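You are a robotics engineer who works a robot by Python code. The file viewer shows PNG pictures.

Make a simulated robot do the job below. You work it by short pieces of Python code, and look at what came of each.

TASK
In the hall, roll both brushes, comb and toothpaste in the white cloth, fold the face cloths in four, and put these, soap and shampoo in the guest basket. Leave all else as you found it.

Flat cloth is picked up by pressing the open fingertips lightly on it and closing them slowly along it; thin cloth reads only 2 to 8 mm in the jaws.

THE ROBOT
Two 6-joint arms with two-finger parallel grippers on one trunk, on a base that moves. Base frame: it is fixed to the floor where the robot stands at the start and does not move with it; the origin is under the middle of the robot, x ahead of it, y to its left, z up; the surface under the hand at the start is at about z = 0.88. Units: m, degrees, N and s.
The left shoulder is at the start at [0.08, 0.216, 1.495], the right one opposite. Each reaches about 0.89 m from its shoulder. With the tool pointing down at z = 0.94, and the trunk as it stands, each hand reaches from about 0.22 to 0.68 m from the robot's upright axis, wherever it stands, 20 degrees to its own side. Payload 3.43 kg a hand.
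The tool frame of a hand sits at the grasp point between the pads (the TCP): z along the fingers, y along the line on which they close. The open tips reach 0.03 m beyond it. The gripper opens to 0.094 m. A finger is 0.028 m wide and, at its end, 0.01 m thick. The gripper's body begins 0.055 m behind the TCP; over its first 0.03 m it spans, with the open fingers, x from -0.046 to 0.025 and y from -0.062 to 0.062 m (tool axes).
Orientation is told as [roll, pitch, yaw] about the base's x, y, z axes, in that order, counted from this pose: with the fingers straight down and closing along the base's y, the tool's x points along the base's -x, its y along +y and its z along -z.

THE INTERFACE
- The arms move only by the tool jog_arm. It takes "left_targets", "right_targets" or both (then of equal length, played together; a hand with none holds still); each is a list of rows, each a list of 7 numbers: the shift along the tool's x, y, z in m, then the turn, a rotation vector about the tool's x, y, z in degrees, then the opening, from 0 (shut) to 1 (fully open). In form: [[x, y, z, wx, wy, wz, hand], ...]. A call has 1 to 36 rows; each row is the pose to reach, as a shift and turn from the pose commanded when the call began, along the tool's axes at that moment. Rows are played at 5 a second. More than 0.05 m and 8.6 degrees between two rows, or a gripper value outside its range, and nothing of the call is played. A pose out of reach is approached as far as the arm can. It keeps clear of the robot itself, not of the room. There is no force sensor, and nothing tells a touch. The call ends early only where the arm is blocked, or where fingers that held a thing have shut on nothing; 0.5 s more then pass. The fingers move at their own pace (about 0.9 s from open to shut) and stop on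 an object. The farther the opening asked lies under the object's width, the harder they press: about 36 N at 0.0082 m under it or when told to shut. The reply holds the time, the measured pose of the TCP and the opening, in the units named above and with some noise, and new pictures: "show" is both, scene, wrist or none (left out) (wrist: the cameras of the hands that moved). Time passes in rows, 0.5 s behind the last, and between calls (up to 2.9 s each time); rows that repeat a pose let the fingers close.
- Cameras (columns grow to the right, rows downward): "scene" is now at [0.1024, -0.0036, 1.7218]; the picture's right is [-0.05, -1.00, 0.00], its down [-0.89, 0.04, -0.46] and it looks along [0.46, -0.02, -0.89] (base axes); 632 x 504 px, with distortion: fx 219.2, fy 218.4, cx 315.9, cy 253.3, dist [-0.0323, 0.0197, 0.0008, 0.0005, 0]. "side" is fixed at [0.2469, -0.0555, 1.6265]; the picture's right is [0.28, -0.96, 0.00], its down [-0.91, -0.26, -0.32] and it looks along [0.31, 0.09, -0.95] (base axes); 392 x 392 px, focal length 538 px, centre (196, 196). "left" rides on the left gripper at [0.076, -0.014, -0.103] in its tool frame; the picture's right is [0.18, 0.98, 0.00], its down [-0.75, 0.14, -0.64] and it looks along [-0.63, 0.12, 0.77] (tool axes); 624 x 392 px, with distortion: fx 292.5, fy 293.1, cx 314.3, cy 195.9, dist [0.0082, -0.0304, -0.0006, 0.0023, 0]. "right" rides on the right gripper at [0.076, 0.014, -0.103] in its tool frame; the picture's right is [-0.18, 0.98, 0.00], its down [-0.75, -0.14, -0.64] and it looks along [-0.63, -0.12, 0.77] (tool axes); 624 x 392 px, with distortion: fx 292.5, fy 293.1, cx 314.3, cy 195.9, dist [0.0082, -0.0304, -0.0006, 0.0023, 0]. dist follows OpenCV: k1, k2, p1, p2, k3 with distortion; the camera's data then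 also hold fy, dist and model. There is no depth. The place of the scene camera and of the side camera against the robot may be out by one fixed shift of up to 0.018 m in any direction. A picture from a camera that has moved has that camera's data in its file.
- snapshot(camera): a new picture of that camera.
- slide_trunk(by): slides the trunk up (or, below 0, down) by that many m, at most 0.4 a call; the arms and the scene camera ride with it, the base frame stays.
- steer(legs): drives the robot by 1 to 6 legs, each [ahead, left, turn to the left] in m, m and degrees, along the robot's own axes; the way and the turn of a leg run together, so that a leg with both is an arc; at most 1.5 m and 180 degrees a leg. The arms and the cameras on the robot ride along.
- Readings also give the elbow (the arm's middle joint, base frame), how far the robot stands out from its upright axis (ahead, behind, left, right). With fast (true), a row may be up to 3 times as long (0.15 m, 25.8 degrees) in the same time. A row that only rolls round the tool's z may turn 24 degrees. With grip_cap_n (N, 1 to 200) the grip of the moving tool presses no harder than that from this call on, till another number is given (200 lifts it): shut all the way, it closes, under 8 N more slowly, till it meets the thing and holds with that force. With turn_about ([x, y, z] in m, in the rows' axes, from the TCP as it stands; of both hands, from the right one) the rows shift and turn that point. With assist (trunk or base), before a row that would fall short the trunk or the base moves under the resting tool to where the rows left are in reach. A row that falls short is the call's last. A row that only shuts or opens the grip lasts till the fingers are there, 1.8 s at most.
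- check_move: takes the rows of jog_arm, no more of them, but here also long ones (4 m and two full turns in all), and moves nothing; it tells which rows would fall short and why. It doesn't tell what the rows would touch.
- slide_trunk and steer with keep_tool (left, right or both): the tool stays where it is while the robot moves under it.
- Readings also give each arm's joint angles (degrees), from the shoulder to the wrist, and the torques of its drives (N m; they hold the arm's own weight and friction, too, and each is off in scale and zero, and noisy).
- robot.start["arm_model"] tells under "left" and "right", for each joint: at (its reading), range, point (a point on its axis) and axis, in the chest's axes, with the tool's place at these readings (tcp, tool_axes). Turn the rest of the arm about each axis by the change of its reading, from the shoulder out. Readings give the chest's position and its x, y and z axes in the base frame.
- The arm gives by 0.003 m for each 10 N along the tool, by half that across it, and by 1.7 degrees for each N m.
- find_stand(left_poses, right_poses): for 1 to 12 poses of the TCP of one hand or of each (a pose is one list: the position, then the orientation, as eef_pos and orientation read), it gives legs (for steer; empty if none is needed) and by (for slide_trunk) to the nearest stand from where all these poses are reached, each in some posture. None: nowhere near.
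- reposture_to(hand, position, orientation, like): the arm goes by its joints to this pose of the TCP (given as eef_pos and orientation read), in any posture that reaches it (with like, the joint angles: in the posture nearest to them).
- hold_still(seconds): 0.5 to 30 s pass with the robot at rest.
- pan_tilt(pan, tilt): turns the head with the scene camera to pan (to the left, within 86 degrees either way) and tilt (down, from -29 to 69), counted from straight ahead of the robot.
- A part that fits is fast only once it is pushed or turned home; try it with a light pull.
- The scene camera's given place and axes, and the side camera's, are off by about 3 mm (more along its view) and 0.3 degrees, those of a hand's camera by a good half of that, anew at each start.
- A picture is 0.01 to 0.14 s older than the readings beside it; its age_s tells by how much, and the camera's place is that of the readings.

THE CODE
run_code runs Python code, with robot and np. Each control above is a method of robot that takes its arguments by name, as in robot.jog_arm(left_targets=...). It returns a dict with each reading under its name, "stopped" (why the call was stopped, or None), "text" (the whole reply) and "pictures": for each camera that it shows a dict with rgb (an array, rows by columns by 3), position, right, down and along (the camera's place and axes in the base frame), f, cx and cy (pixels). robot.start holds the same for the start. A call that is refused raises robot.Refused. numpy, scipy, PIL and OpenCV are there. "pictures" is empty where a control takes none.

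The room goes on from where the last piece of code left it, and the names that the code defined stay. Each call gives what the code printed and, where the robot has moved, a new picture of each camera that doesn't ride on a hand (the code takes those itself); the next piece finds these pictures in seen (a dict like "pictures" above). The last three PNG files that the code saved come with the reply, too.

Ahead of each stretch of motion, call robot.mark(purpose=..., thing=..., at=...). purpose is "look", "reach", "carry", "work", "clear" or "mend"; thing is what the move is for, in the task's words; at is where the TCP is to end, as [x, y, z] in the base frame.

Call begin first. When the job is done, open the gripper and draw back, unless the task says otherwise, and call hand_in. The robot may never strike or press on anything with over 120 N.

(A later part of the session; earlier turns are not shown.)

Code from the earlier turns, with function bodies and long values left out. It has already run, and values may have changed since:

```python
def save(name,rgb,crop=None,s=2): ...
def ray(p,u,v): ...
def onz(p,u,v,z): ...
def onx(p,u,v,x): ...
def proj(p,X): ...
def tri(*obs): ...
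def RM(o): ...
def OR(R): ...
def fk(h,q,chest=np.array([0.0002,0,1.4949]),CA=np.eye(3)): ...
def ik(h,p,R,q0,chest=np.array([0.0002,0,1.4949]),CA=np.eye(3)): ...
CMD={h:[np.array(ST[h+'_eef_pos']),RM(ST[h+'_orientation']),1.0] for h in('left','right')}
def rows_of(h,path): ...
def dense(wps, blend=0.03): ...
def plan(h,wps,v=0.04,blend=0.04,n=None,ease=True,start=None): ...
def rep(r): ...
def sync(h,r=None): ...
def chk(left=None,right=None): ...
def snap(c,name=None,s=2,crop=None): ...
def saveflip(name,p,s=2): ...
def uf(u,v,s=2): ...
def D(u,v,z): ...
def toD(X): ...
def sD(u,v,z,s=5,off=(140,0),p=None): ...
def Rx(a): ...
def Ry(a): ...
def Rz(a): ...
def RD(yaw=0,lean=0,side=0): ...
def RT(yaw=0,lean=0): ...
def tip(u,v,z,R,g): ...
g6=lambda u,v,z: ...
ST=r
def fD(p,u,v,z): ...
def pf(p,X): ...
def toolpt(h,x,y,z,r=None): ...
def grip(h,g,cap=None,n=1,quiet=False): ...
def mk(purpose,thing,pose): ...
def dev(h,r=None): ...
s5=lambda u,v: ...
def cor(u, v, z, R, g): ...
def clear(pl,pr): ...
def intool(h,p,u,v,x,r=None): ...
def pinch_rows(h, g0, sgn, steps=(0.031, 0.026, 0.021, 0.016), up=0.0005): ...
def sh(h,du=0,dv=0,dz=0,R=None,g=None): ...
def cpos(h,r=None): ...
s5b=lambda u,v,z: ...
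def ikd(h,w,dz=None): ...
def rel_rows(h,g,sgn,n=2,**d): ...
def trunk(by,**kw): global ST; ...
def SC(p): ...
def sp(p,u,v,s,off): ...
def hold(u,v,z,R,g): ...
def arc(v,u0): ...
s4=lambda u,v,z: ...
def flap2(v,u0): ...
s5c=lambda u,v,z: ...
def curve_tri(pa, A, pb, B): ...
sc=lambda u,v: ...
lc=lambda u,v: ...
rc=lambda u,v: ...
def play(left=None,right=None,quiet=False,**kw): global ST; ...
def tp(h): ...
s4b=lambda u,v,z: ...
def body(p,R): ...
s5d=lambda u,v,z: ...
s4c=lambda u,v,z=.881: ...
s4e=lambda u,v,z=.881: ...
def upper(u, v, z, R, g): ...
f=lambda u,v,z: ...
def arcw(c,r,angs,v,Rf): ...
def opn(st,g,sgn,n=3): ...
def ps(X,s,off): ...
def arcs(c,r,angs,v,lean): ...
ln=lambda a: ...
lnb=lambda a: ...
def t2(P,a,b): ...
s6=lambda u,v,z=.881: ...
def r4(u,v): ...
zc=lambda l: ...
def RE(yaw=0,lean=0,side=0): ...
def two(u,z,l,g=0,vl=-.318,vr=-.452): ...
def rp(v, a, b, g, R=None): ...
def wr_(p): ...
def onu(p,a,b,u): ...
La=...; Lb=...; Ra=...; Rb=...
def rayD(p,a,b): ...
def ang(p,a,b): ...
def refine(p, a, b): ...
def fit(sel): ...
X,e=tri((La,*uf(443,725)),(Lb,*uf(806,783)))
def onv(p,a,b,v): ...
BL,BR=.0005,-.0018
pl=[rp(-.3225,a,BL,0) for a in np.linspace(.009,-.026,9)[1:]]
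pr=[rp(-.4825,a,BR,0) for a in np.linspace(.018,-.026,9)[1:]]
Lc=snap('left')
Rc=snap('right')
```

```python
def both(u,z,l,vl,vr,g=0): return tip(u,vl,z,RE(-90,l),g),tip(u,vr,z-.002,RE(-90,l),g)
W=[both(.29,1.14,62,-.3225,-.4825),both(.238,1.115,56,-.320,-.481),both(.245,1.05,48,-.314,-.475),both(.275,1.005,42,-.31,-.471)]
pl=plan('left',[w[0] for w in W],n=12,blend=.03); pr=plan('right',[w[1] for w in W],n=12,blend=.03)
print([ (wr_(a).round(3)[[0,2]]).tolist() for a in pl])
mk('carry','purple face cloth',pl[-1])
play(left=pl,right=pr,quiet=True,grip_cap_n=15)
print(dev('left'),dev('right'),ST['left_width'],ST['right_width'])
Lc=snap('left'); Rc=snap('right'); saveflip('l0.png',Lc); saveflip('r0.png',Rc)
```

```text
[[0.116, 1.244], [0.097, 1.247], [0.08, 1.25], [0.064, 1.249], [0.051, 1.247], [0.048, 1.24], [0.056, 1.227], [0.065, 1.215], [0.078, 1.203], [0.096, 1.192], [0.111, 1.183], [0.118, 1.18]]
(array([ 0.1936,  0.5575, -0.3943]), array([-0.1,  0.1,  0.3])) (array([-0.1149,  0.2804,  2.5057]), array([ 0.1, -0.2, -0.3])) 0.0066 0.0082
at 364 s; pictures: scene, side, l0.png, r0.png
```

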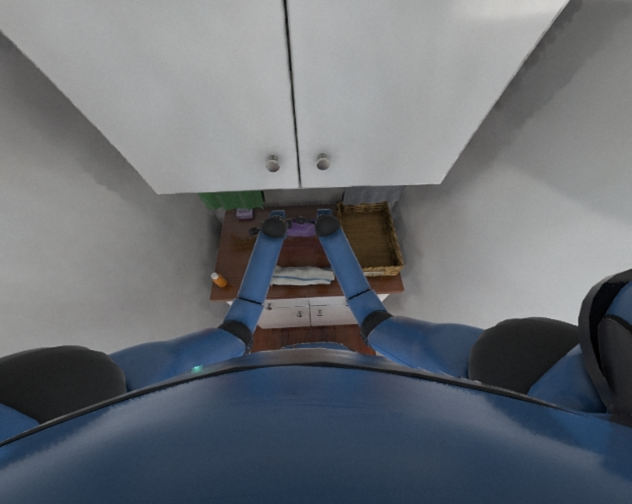

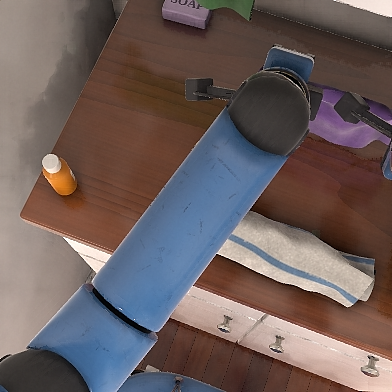

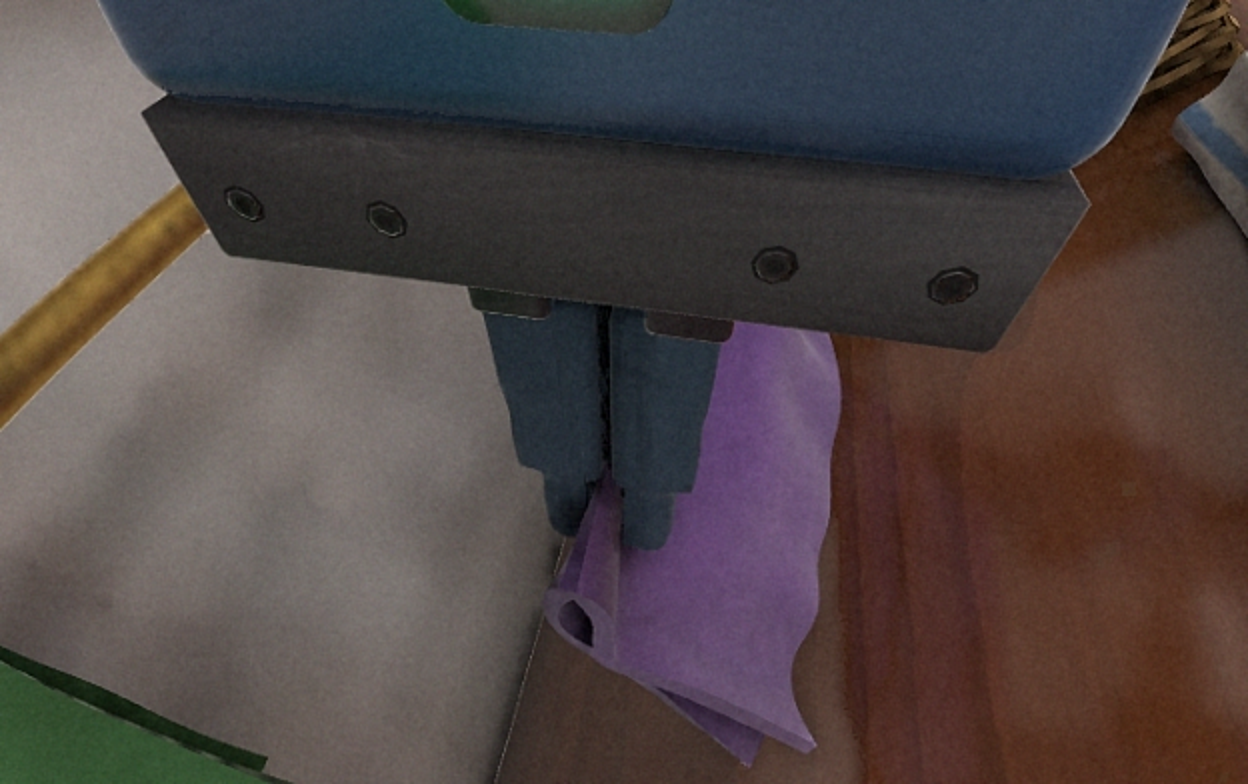

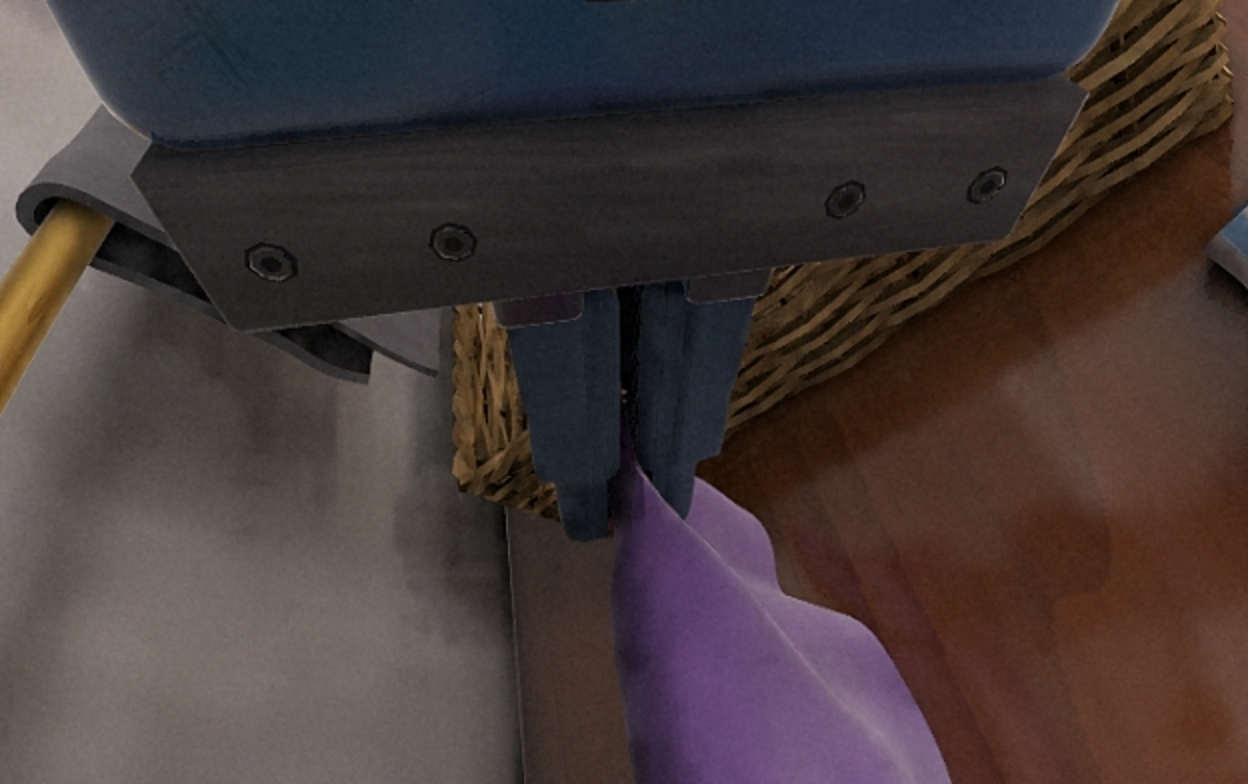

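```python
print(onv(Lc,812,748,-.274),onv(Lc,750,763,-.272),onv(Lc,575,595,-.272))
W=[both(.268,.982,41,-.31,-.471),both(.235,.945,40,-.31,-.472),both(.195,.91,38,-.31,-.472),both(.172,.897,38,-.31,-.472)]
pl=plan('left',[w[0] for w in W],n=10,blend=.015); pr=plan('right',[w[1] for w in W],n=10,blend=.015)
mk('carry','purple face cloth',pl[-1])
play(left=pl,right=pr,quiet=True)
print(dev('left'),dev('right'),ST['left_width'],ST['right_width'])
Lc=snap('left'); Rc=snap('right'); saveflip('l0.png',Lc); saveflip('r0.png',Rc); S3=snap('side'); save('side.png',S3['rgb'],(160,60,392,310),4)
```

```text
[ 0.273 -0.274  0.908] [ 0.304 -0.272  0.893] [ 0.26  -0.272  1.023]
(array([ 0.4637, -0.227 , -0.4403]), array([ 0.,  0., -0.])) (array([0.0255, 0.8873, 1.6597]), array([ 0.3, -0.2, -0.1])) 0.0066 0.0082
at 366 s; pictures: scene, side, l0.png, r0.png, side.png
```

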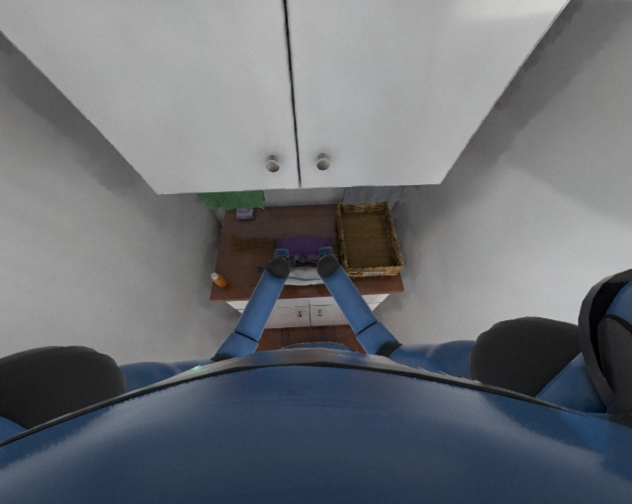

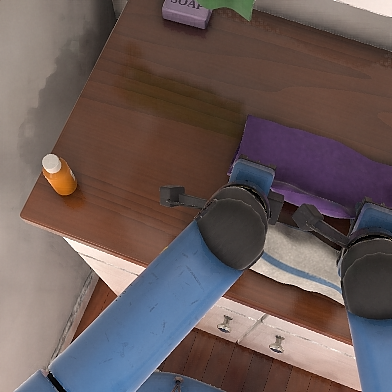

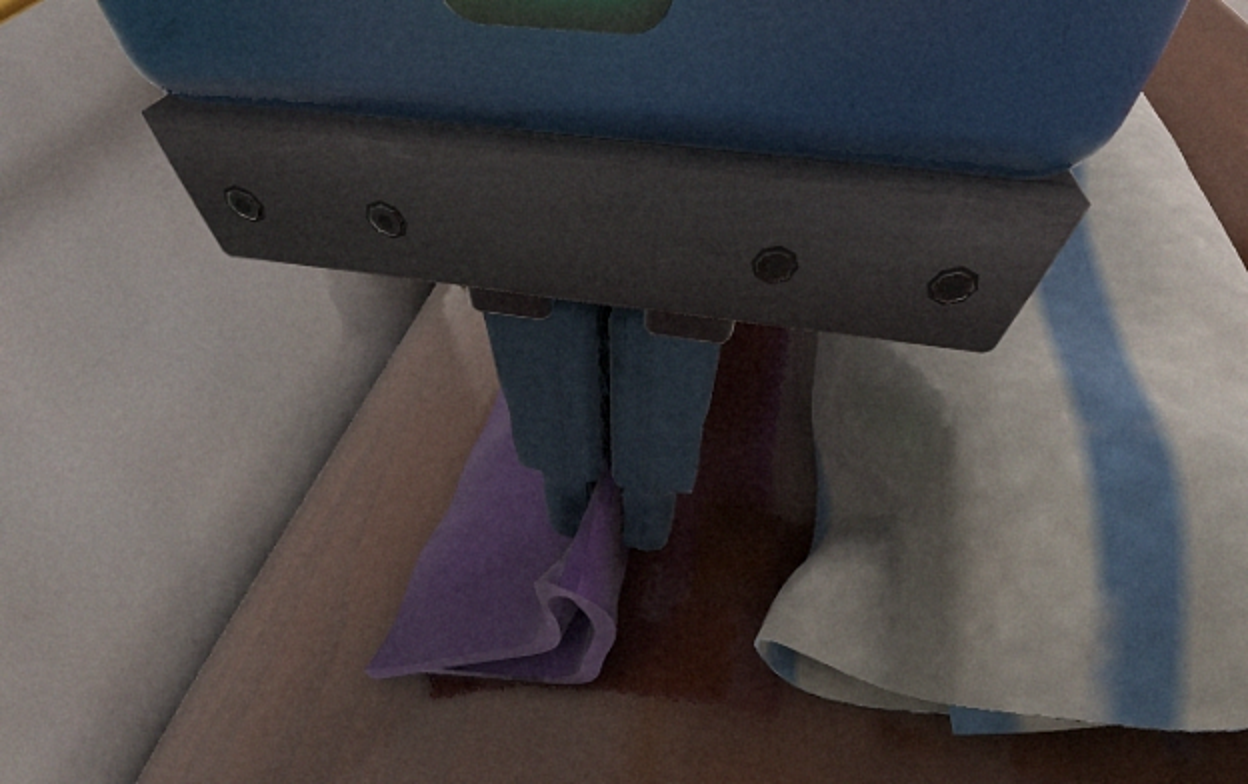

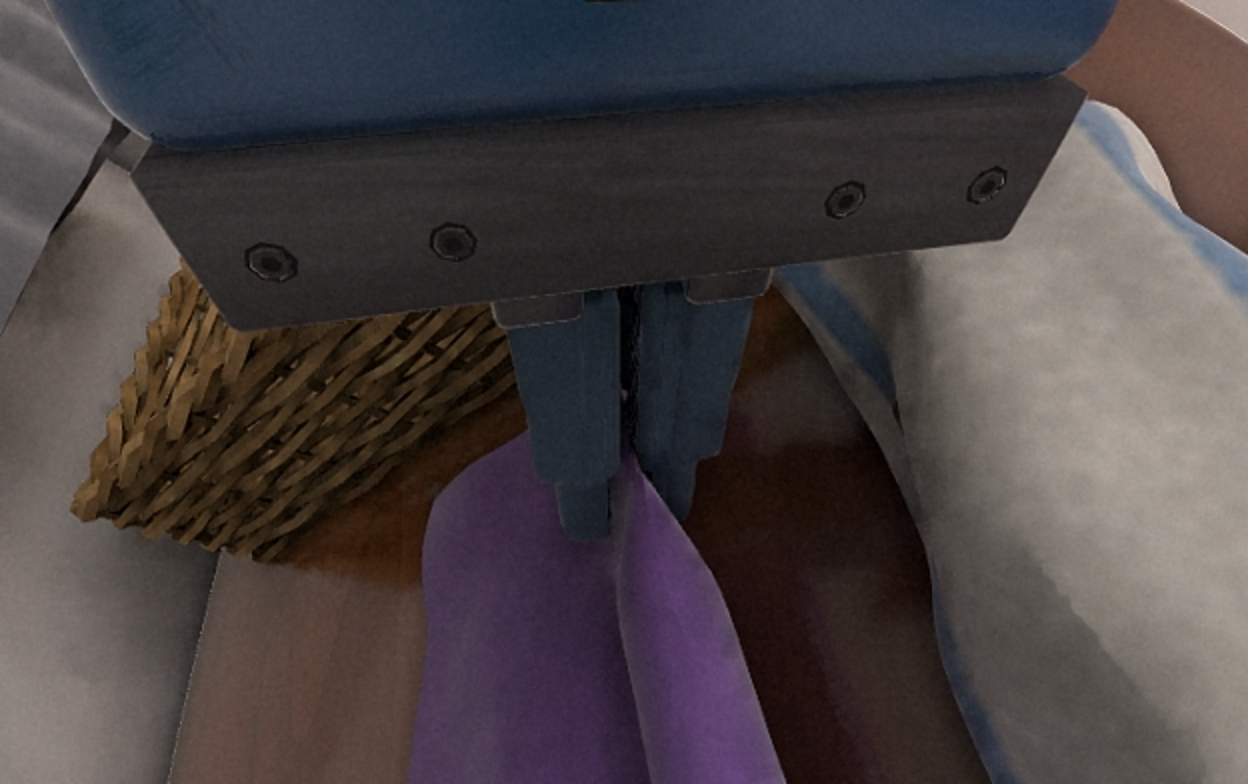

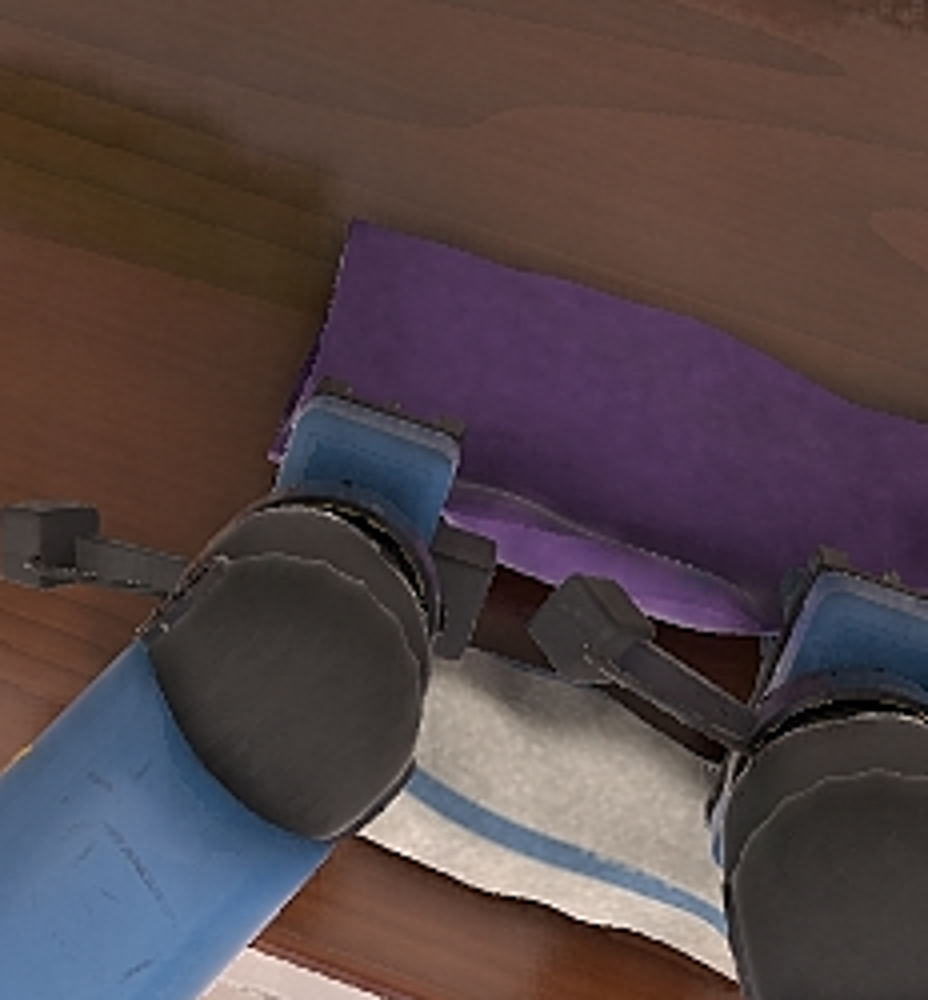

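```python
mk('clear','purple face cloth',sh('left',du=-.03,dz=.04))
grip(['left','right'],.022,n=1,quiet=True,cap=25)
wl=[tip(.150,-.31,.912,RE(-90,38),.024),tip(.14,-.32,.95,RE(-80,32),.035),tip(.19,-.385,.965,RE(0,0),.06)]
wr=[tip(.146,-.472,.912,RE(-90,38),.024),tip(.14,-.48,.96,RE(-90,40),.03),tip(.17,-.56,1.06,RE(-90,50),.036),tip(.24,-.755,1.13,RE(-90,60),.036)]
pl=plan('left',wl,v=.035,blend=.015); pr=plan('right',wr,n=len(pl),blend=.015)
print(len(pl),len(pr),clear(pl,pr)); chk(pl,pr)
for a,b in zip(pl,pr): print(toD(a[0]+.03*a[1][:,2]).round(3),toD(b[0]+.03*b[1][:,2]).round(3))
Lc=snap('left'); saveflip('l0.png',Lc)
```

```text
18 18 [0.042 0.041 0.045 0.057 0.065 0.074 0.085 0.099 0.113 0.127 0.143 0.161 0.18  0.2   0.222 0.239 0.255 0.262]
18 rows; every row is in reach
[ 0.159 -0.31   0.906] [ 0.162 -0.472  0.901]
[ 0.147 -0.313  0.925] [ 0.146 -0.473  0.917]
[ 0.141 -0.319  0.945] [ 0.142 -0.477  0.942]
[ 0.143 -0.323  0.951] [ 0.142 -0.485  0.966]
[ 0.147 -0.327  0.952] [ 0.148 -0.501  0.986]
[ 0.15  -0.331  0.952] [ 0.154 -0.516  1.006]
[ 0.154 -0.335  0.953] [ 0.16  -0.532  1.025]
[ 0.157 -0.339  0.954] [ 0.166 -0.548  1.045]
[ 0.161 -0.344  0.955] [ 0.172 -0.566  1.062]
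[ 0.164 -0.348  0.956] [ 0.181 -0.589  1.07 ]
[ 0.168 -0.353  0.957] [ 0.189 -0.612  1.079]
[ 0.171 -0.358  0.958] [ 0.197 -0.635  1.087]
[ 0.175 -0.363  0.96 ] [ 0.205 -0.658  1.095]
[ 0.178 -0.368  0.961] [ 0.214 -0.681  1.104]
[ 0.182 -0.373  0.962] [ 0.222 -0.704  1.112]
[ 0.186 -0.378  0.963] [ 0.23  -0.727  1.12 ]
[ 0.189 -0.383  0.965] [ 0.237 -0.747  1.127]
[ 0.19  -0.385  0.965] [ 0.24  -0.755  1.13 ]
at 367 s; pictures: scene, side, l0.png
```

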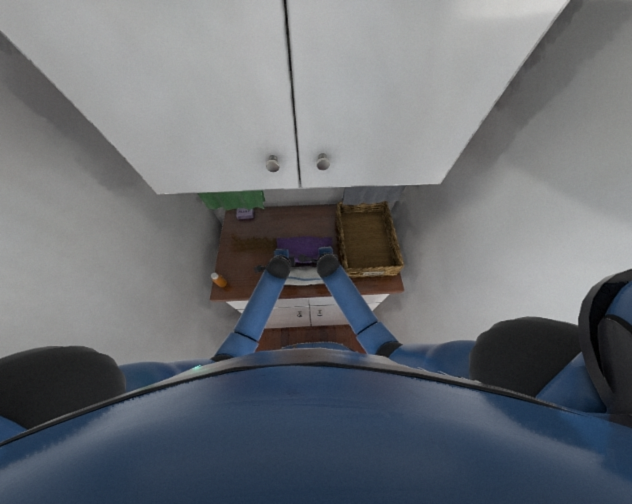

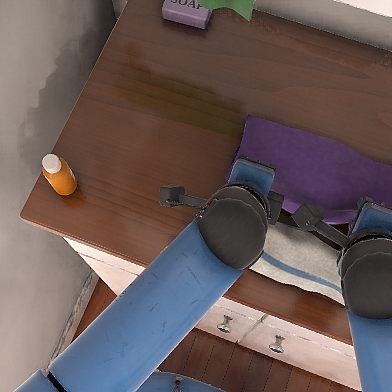

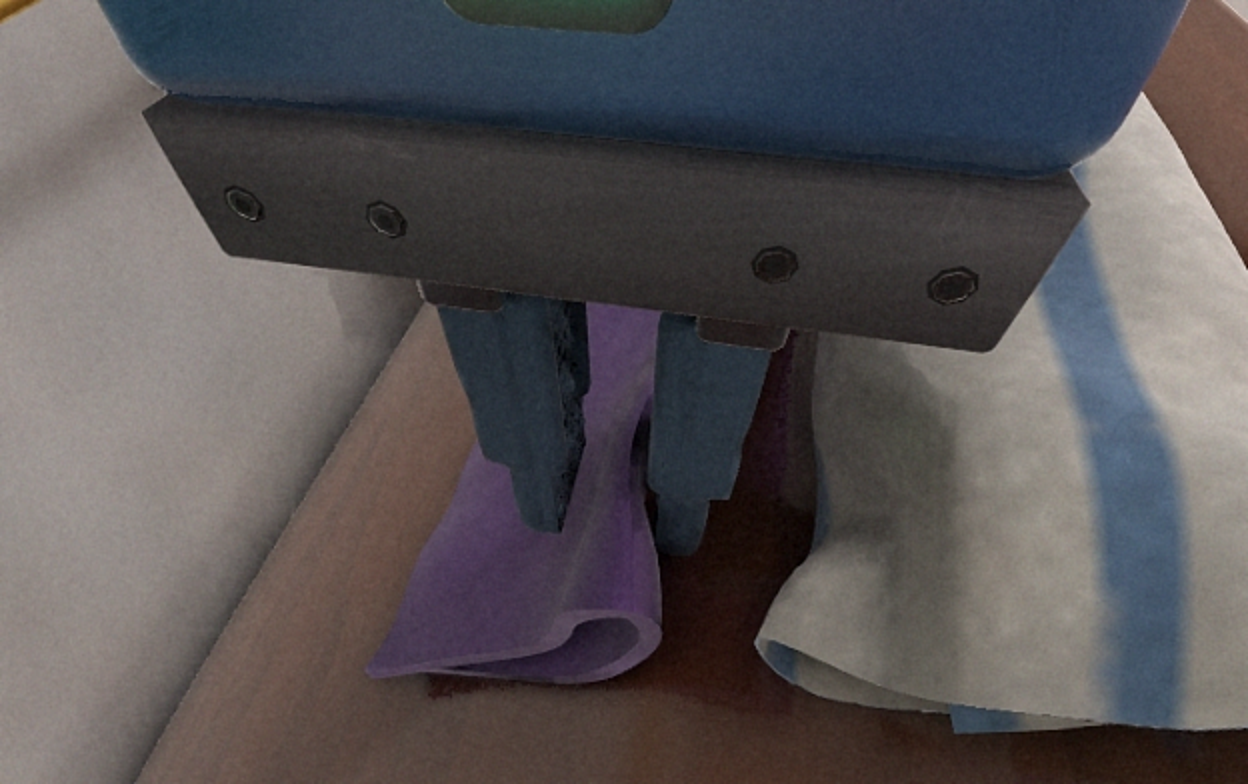

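```python
mk('reach','purple face cloth',pl[-1])
play(left=pl,right=pr,quiet=True)
print(dev('left'),dev('right'))
Lc=snap('left'); Rc=snap('right'); save('l0.png',Lc['rgb']); saveflip('r0.png',Rc); S3=snap('side'); save('scene.png',snap('scene')['rgb'],(250,200,360,300),9)
```

```text
(array([ 0.9642,  0.536 , -0.9   ]), array([0.1, 0.1, 0.3])) (array([-1.3058, -0.0765,  1.1   ]), array([-0.1, -0.1,  0.1]))
at 371 s; pictures: scene, side, l0.png, r0.png, scene.png
```

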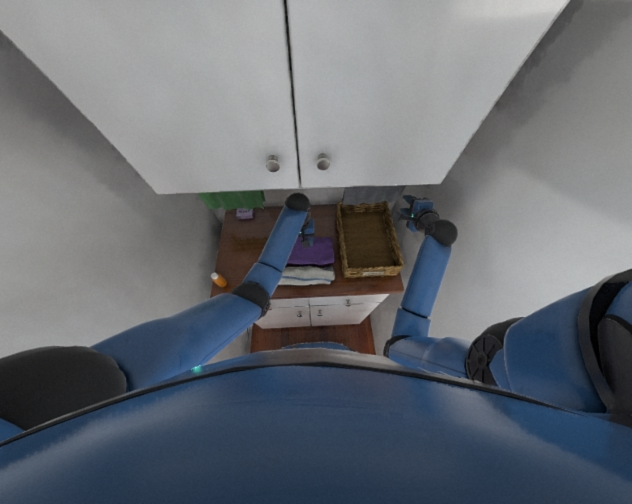

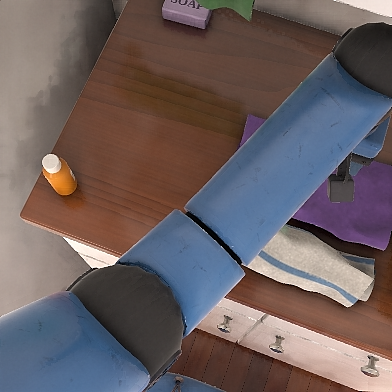

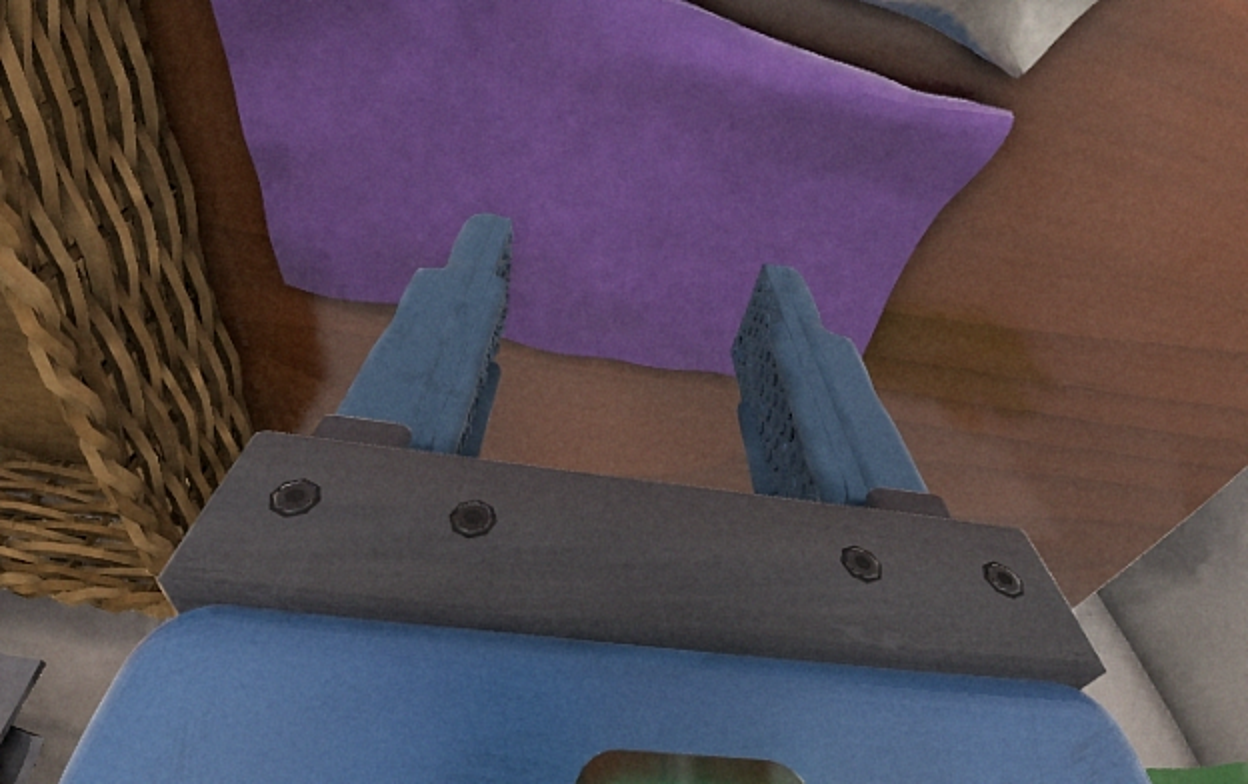

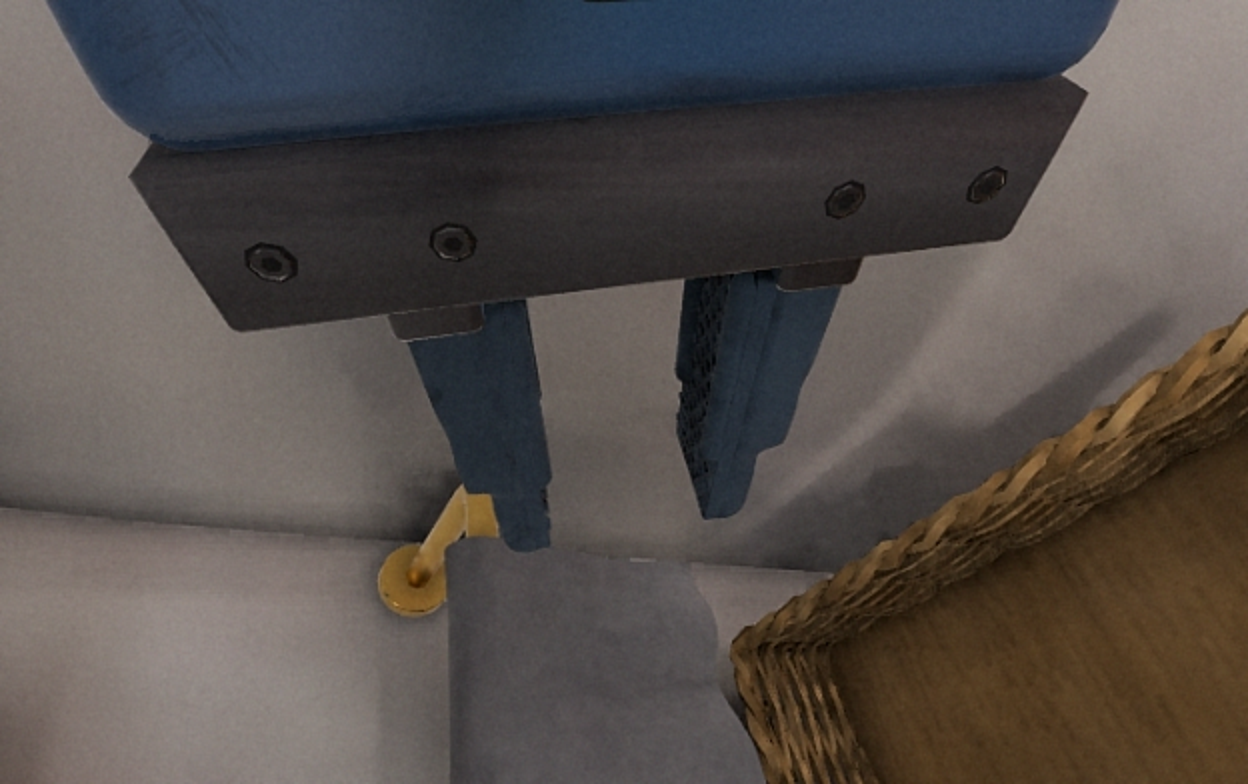

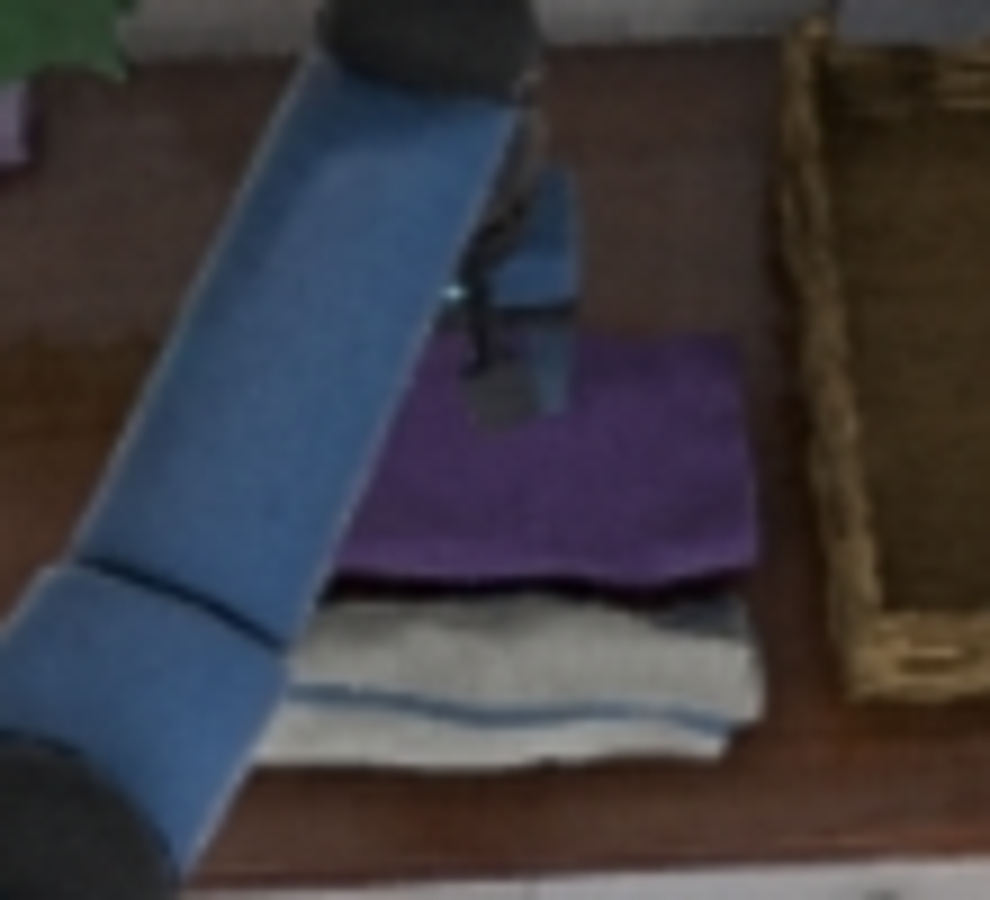

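```python
nD=lambda p,a,b,z:toD(onz(p,a/2-.25,b/2-.25,z)).round(4)
for n,(a,b,z) in dict(nearL=(1013,117,.897),edgeL=(935,220,.888),edgeL2=(866,352,.887),farR=(285,285,.885),edgeR=(250,160,.887),edgeR2=(214,2,.892),far1=(400,305,.886),far2=(600,357,.886),far3=(730,375,.886),near1=(700,3,.895),near2=(900,86,.897)).items(): print(n,nD(Lc,a,b,z))
s1=lambda a,b,z=.886:toD(onz(SC(S3),a,b,z)).round(4)
print(s1(248,114.5),s1(300,207,.895),s1(345,240,.893),s1(390,249,.893))
save('side.png',S3['rgb'],(200,60,392,310),4)
```

```text
nearL [ 0.1436 -0.269   0.897 ]
edgeL [ 0.1832 -0.2704  0.888 ]
edgeL2 [ 0.245  -0.2683  0.887 ]
farR [ 0.2592 -0.5151  0.885 ]
edgeR [ 0.2079 -0.5176  0.887 ]
edgeR2 [ 0.1584 -0.5168  0.892 ]
far1 [ 0.2594 -0.4688  0.886 ]
far2 [ 0.2702 -0.3827  0.886 ]
far3 [ 0.2692 -0.3228  0.886 ]
near1 [ 0.1334 -0.3751  0.895 ]
near2 [ 0.1424 -0.3089  0.897 ]
[ 0.2666 -0.2667  0.886 ] [ 0.1483 -0.3839  0.895 ] [ 0.1245 -0.4572  0.893 ] [ 0.1339 -0.5194  0.893 ]
at 371 s; pictures: side.png
```

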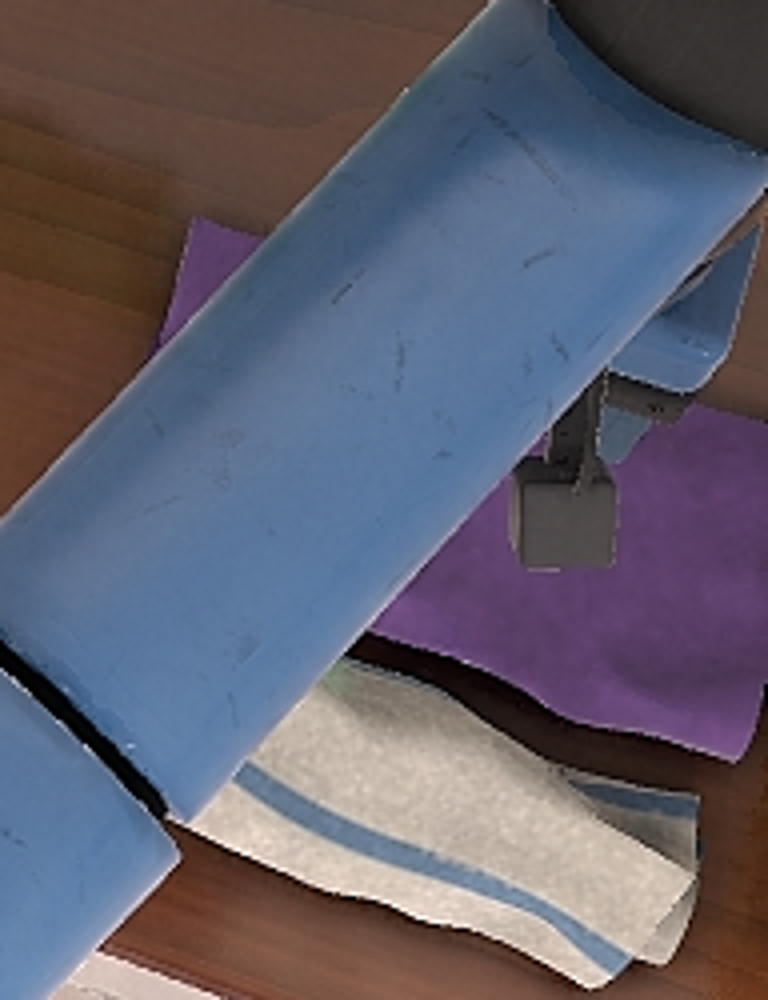

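```python
R00=RE(0,0)
w=[tip(.194,-.3925,.90,R00,.062),tip(.194,-.3925,.8852,R00,.062)]
mk('reach','purple face cloth',w[-1])
play(left=plan('left',w,n=6,blend=.006),quiet=True)
print(dev('left'))
d0=dev('left')[0][2]
z=.8852 if d0>.6 else .8835
play(left=[tip(.194,-.3925,z,R00,g) for g in (.054,.046,.038,.03,.022)]+[tip(.194,-.3925,z+.0006,R00,0)]*2,quiet=True)
print(z,dev('left'),ST['left_width'])
Lc=snap('left'); save('l0.png',Lc['rgb']); S3=snap('side'); save('side.png',S3['rgb'],(200,60,392,310),4)
```

```text
(array([ 0.593 , -0.2151,  2.    ]), array([ 0.1, -0. ,  0.2]))
0.8852 (array([ 0.815 , -0.4993,  1.6   ]), array([-0.1,  0. ,  0.2])) 0.0133
at 376 s; pictures: scene, side, l0.png, side.png
```

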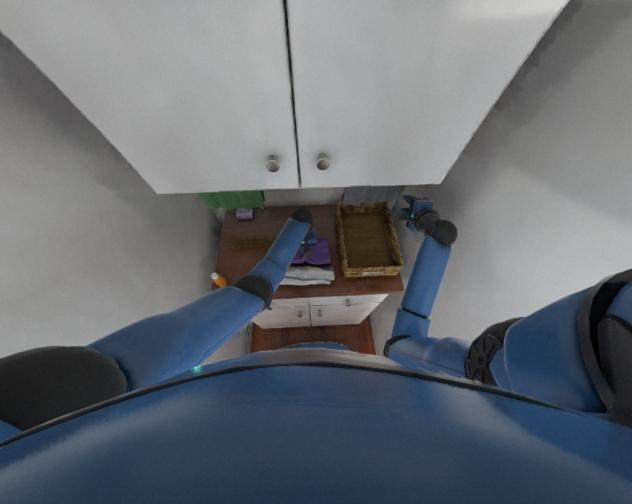

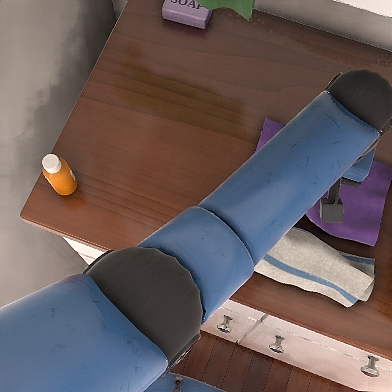

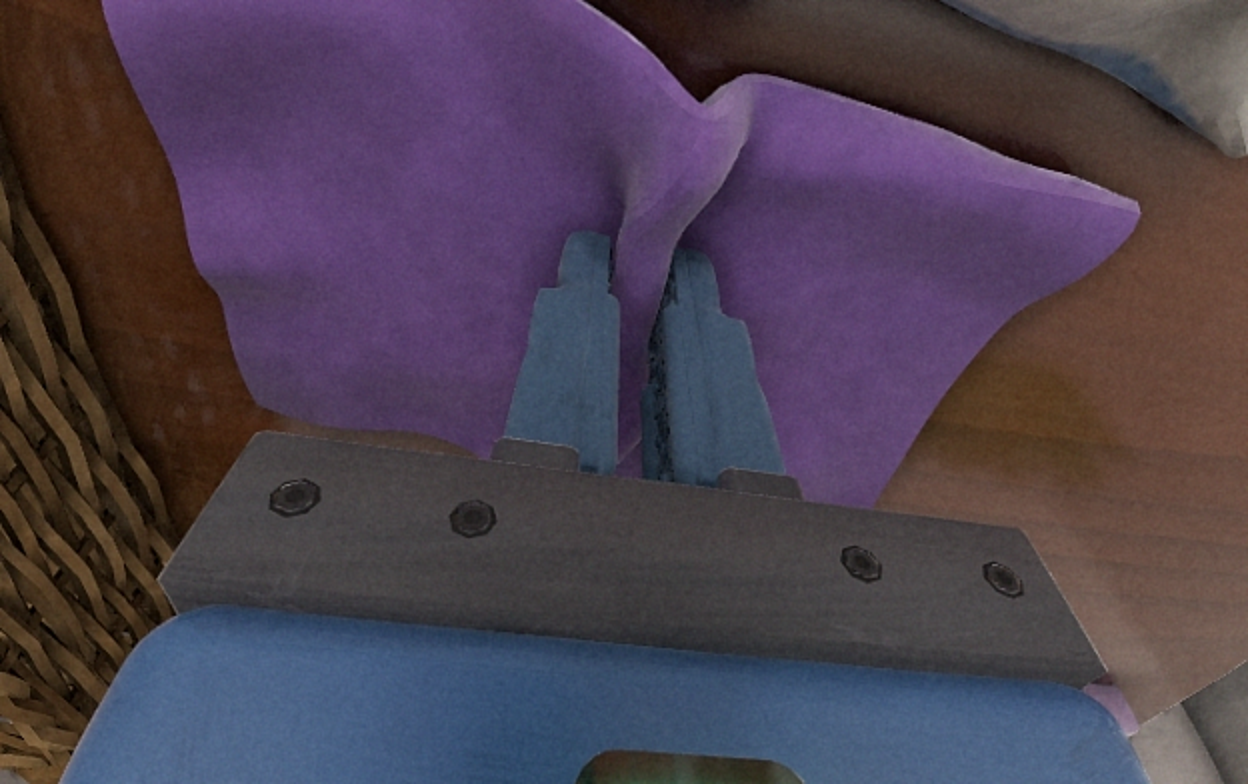

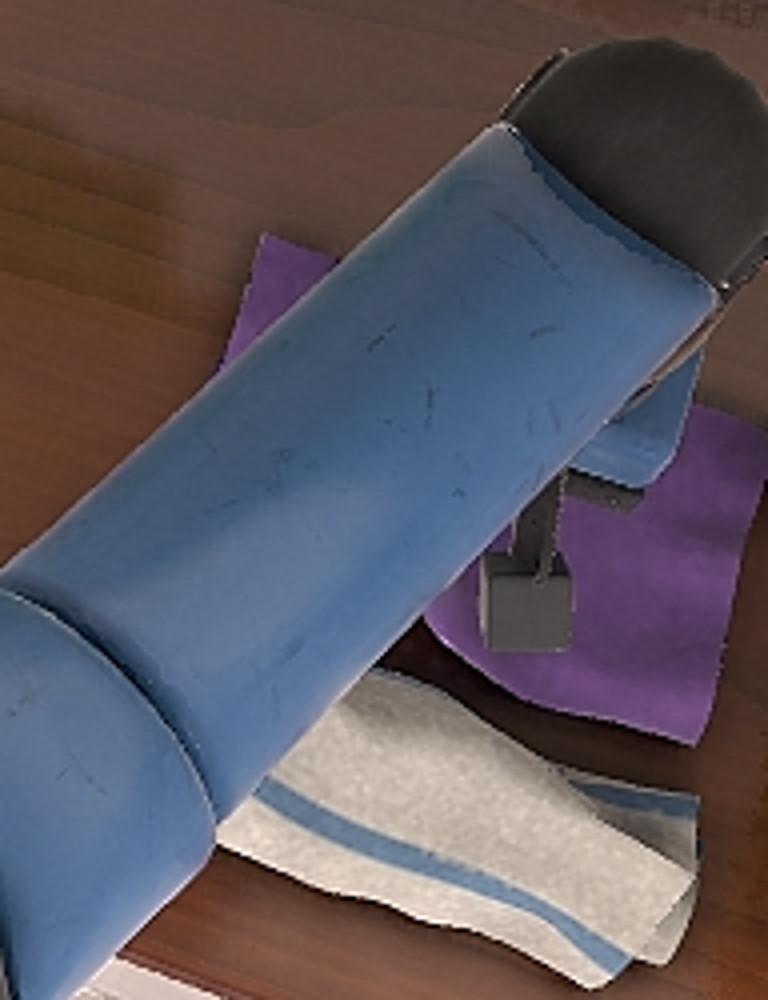

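```python
w=[tip(.194,-.3925,.96,R00,0),tip(.192,-.385,.996,RE(0,6),0)]
mk('work','purple face cloth',w[-1])
play(left=plan('left',w,n=8,blend=.01),quiet=True)
print(dev('left'),ST['left_width'],wr_(CMD['left']))
Lc=snap('left'); save('l0.png',Lc['rgb']); S3=snap('side'); save('side.png',S3['rgb'],(200,60,392,310),4); save('scene.png',snap('scene')['rgb'],(250,200,360,300),9)
```

```text
(array([ 0.6267,  0.1244, -0.3357]), array([0.2, 0.2, 0.2])) 0.0129 [ 0.1674 -0.385   1.2297]
at 379 s; pictures: scene, side, l0.png, side.png, scene.png
```

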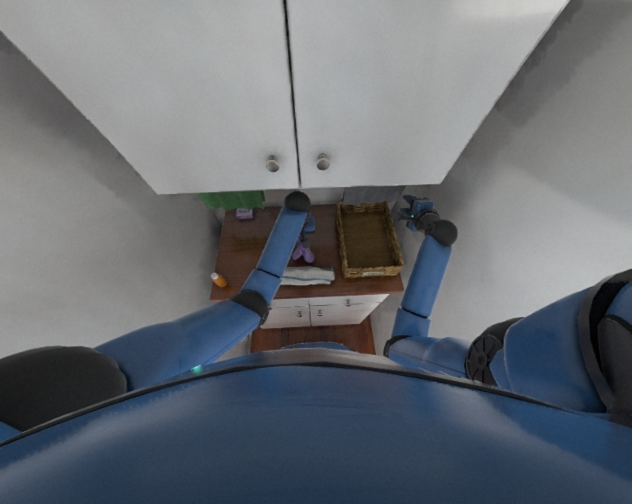

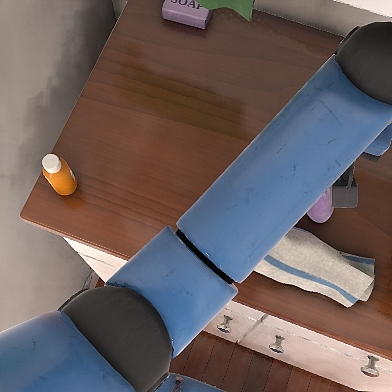

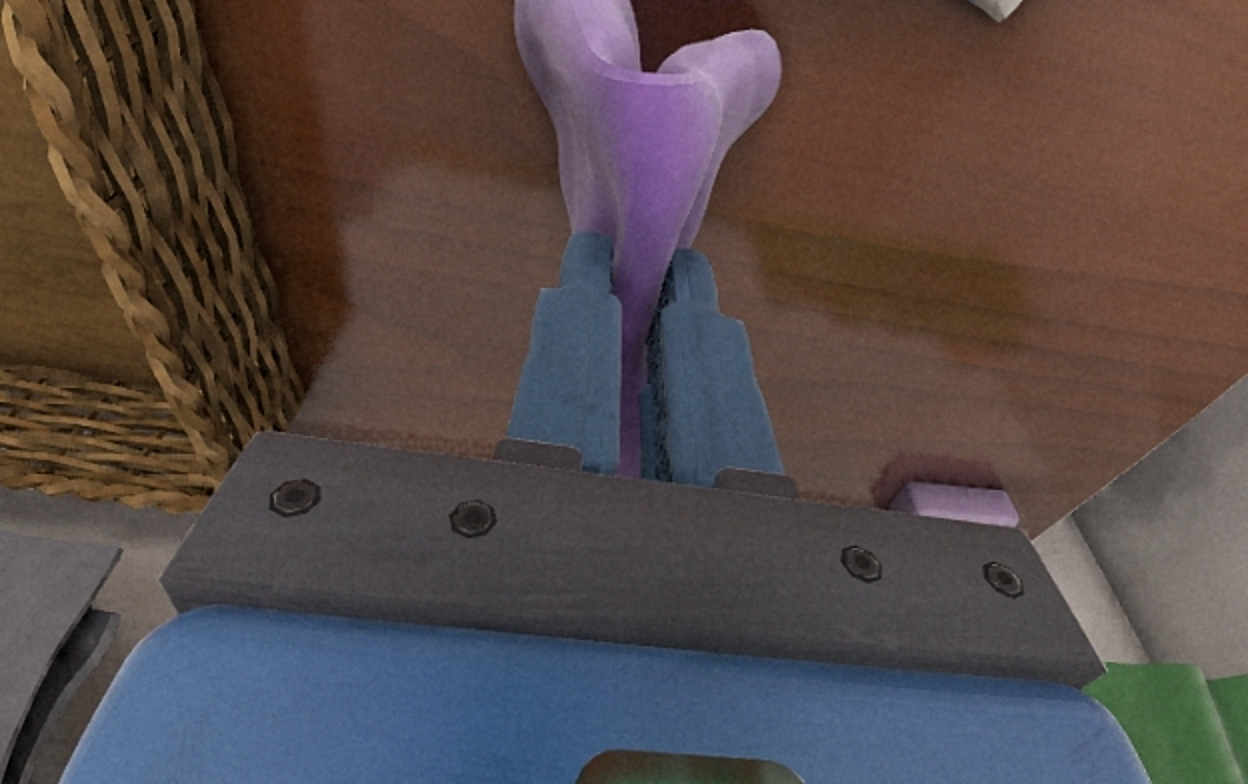

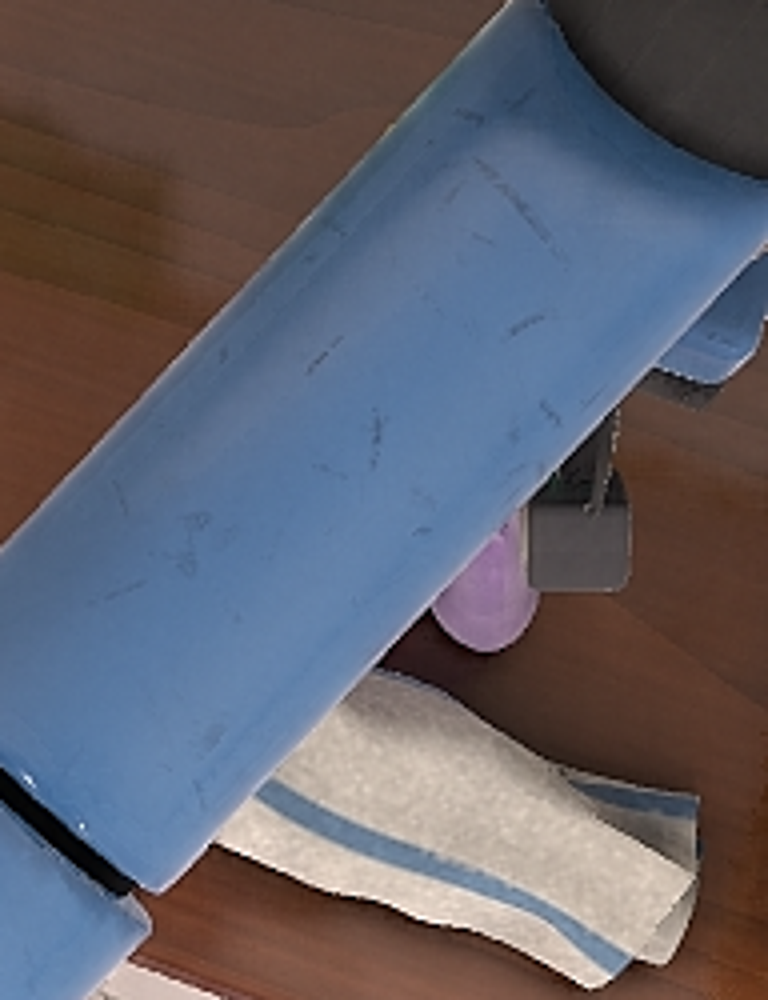

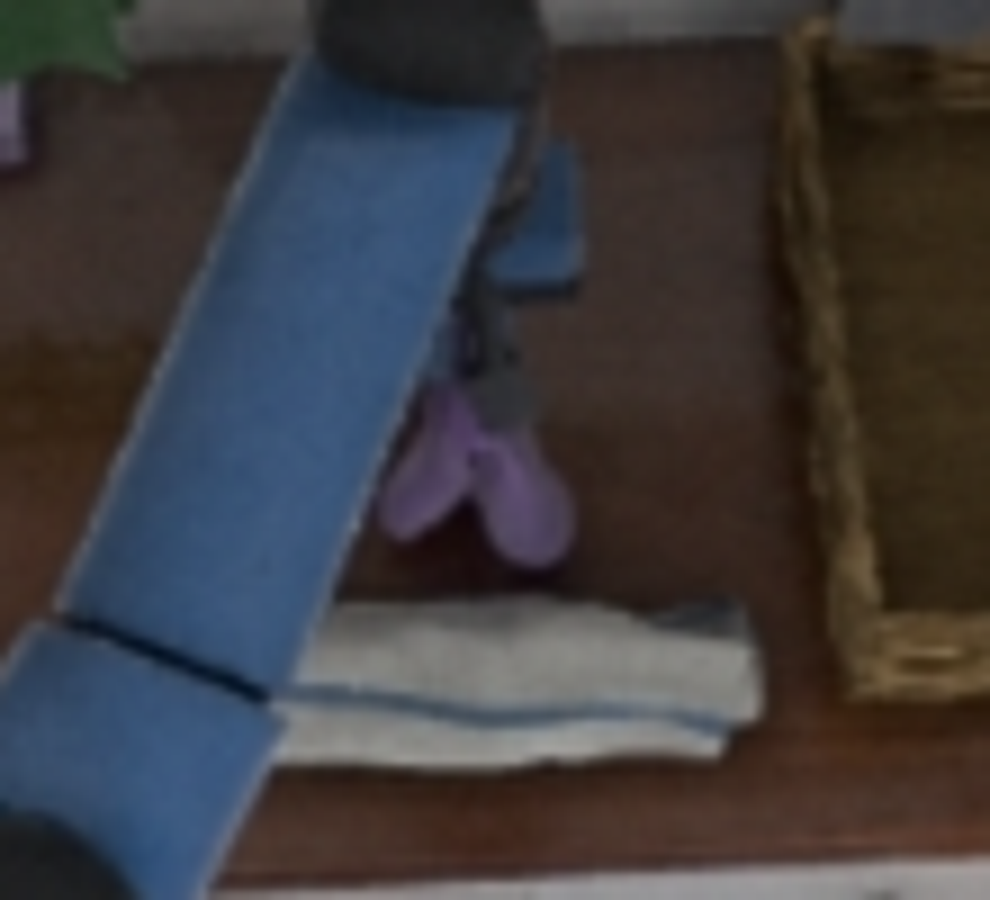

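```python
def camc(h,p): return toD(p[0]+p[1]@np.array([.085,-.014 if h=='left' else .014,-.112]))
def d_sham(X): return float(np.hypot(max(0,np.hypot(X[0]-.066,X[1]+.051)-.016),max(0,X[2]-.975)))
def cab(p):
    w=wr_(p); return round(float(np.hypot(max(0,.17-w[0]),max(0,1.295-w[2]))),3)
v1=-.185
w1=[tip(.24,-.28,1.005,RE(-45,20),0),tip(.305,v1,.995,RE(-90,33,3),0)]
w2=[tip(.272,v1,.967,RE(-90,35,3),0),tip(.228,v1,.932,RE(-90,35,3),0),tip(.205,v1,.913,RE(-90,35,3),0),tip(.186,v1,.903,RE(-90,35,3),0)]
p1=plan('left',w1,v=.04,blend=.03); p2=plan('left',w2,n=9,blend=.015,start=p1[-1])
chk(p1+p2); print([cab(p) for p in p1+p2]); print([round(d_sham(camc('left',p)),3) for p in p1+p2])
```

```text
24 rows; every row is in reach
[0.065, 0.065, 0.066, 0.066, 0.067, 0.068, 0.069, 0.072, 0.076, 0.081, 0.086, 0.091, 0.096, 0.101, 0.103, 0.11, 0.125, 0.142, 0.159, 0.176, 0.194, 0.212, 0.226, 0.232]
[0.357, 0.335, 0.313, 0.29, 0.269, 0.248, 0.229, 0.215, 0.205, 0.197, 0.192, 0.19, 0.191, 0.194, 0.196, 0.187, 0.167, 0.147, 0.128, 0.11, 0.093, 0.077, 0.065, 0.061]
at 380 s; pictures: scene, side
```

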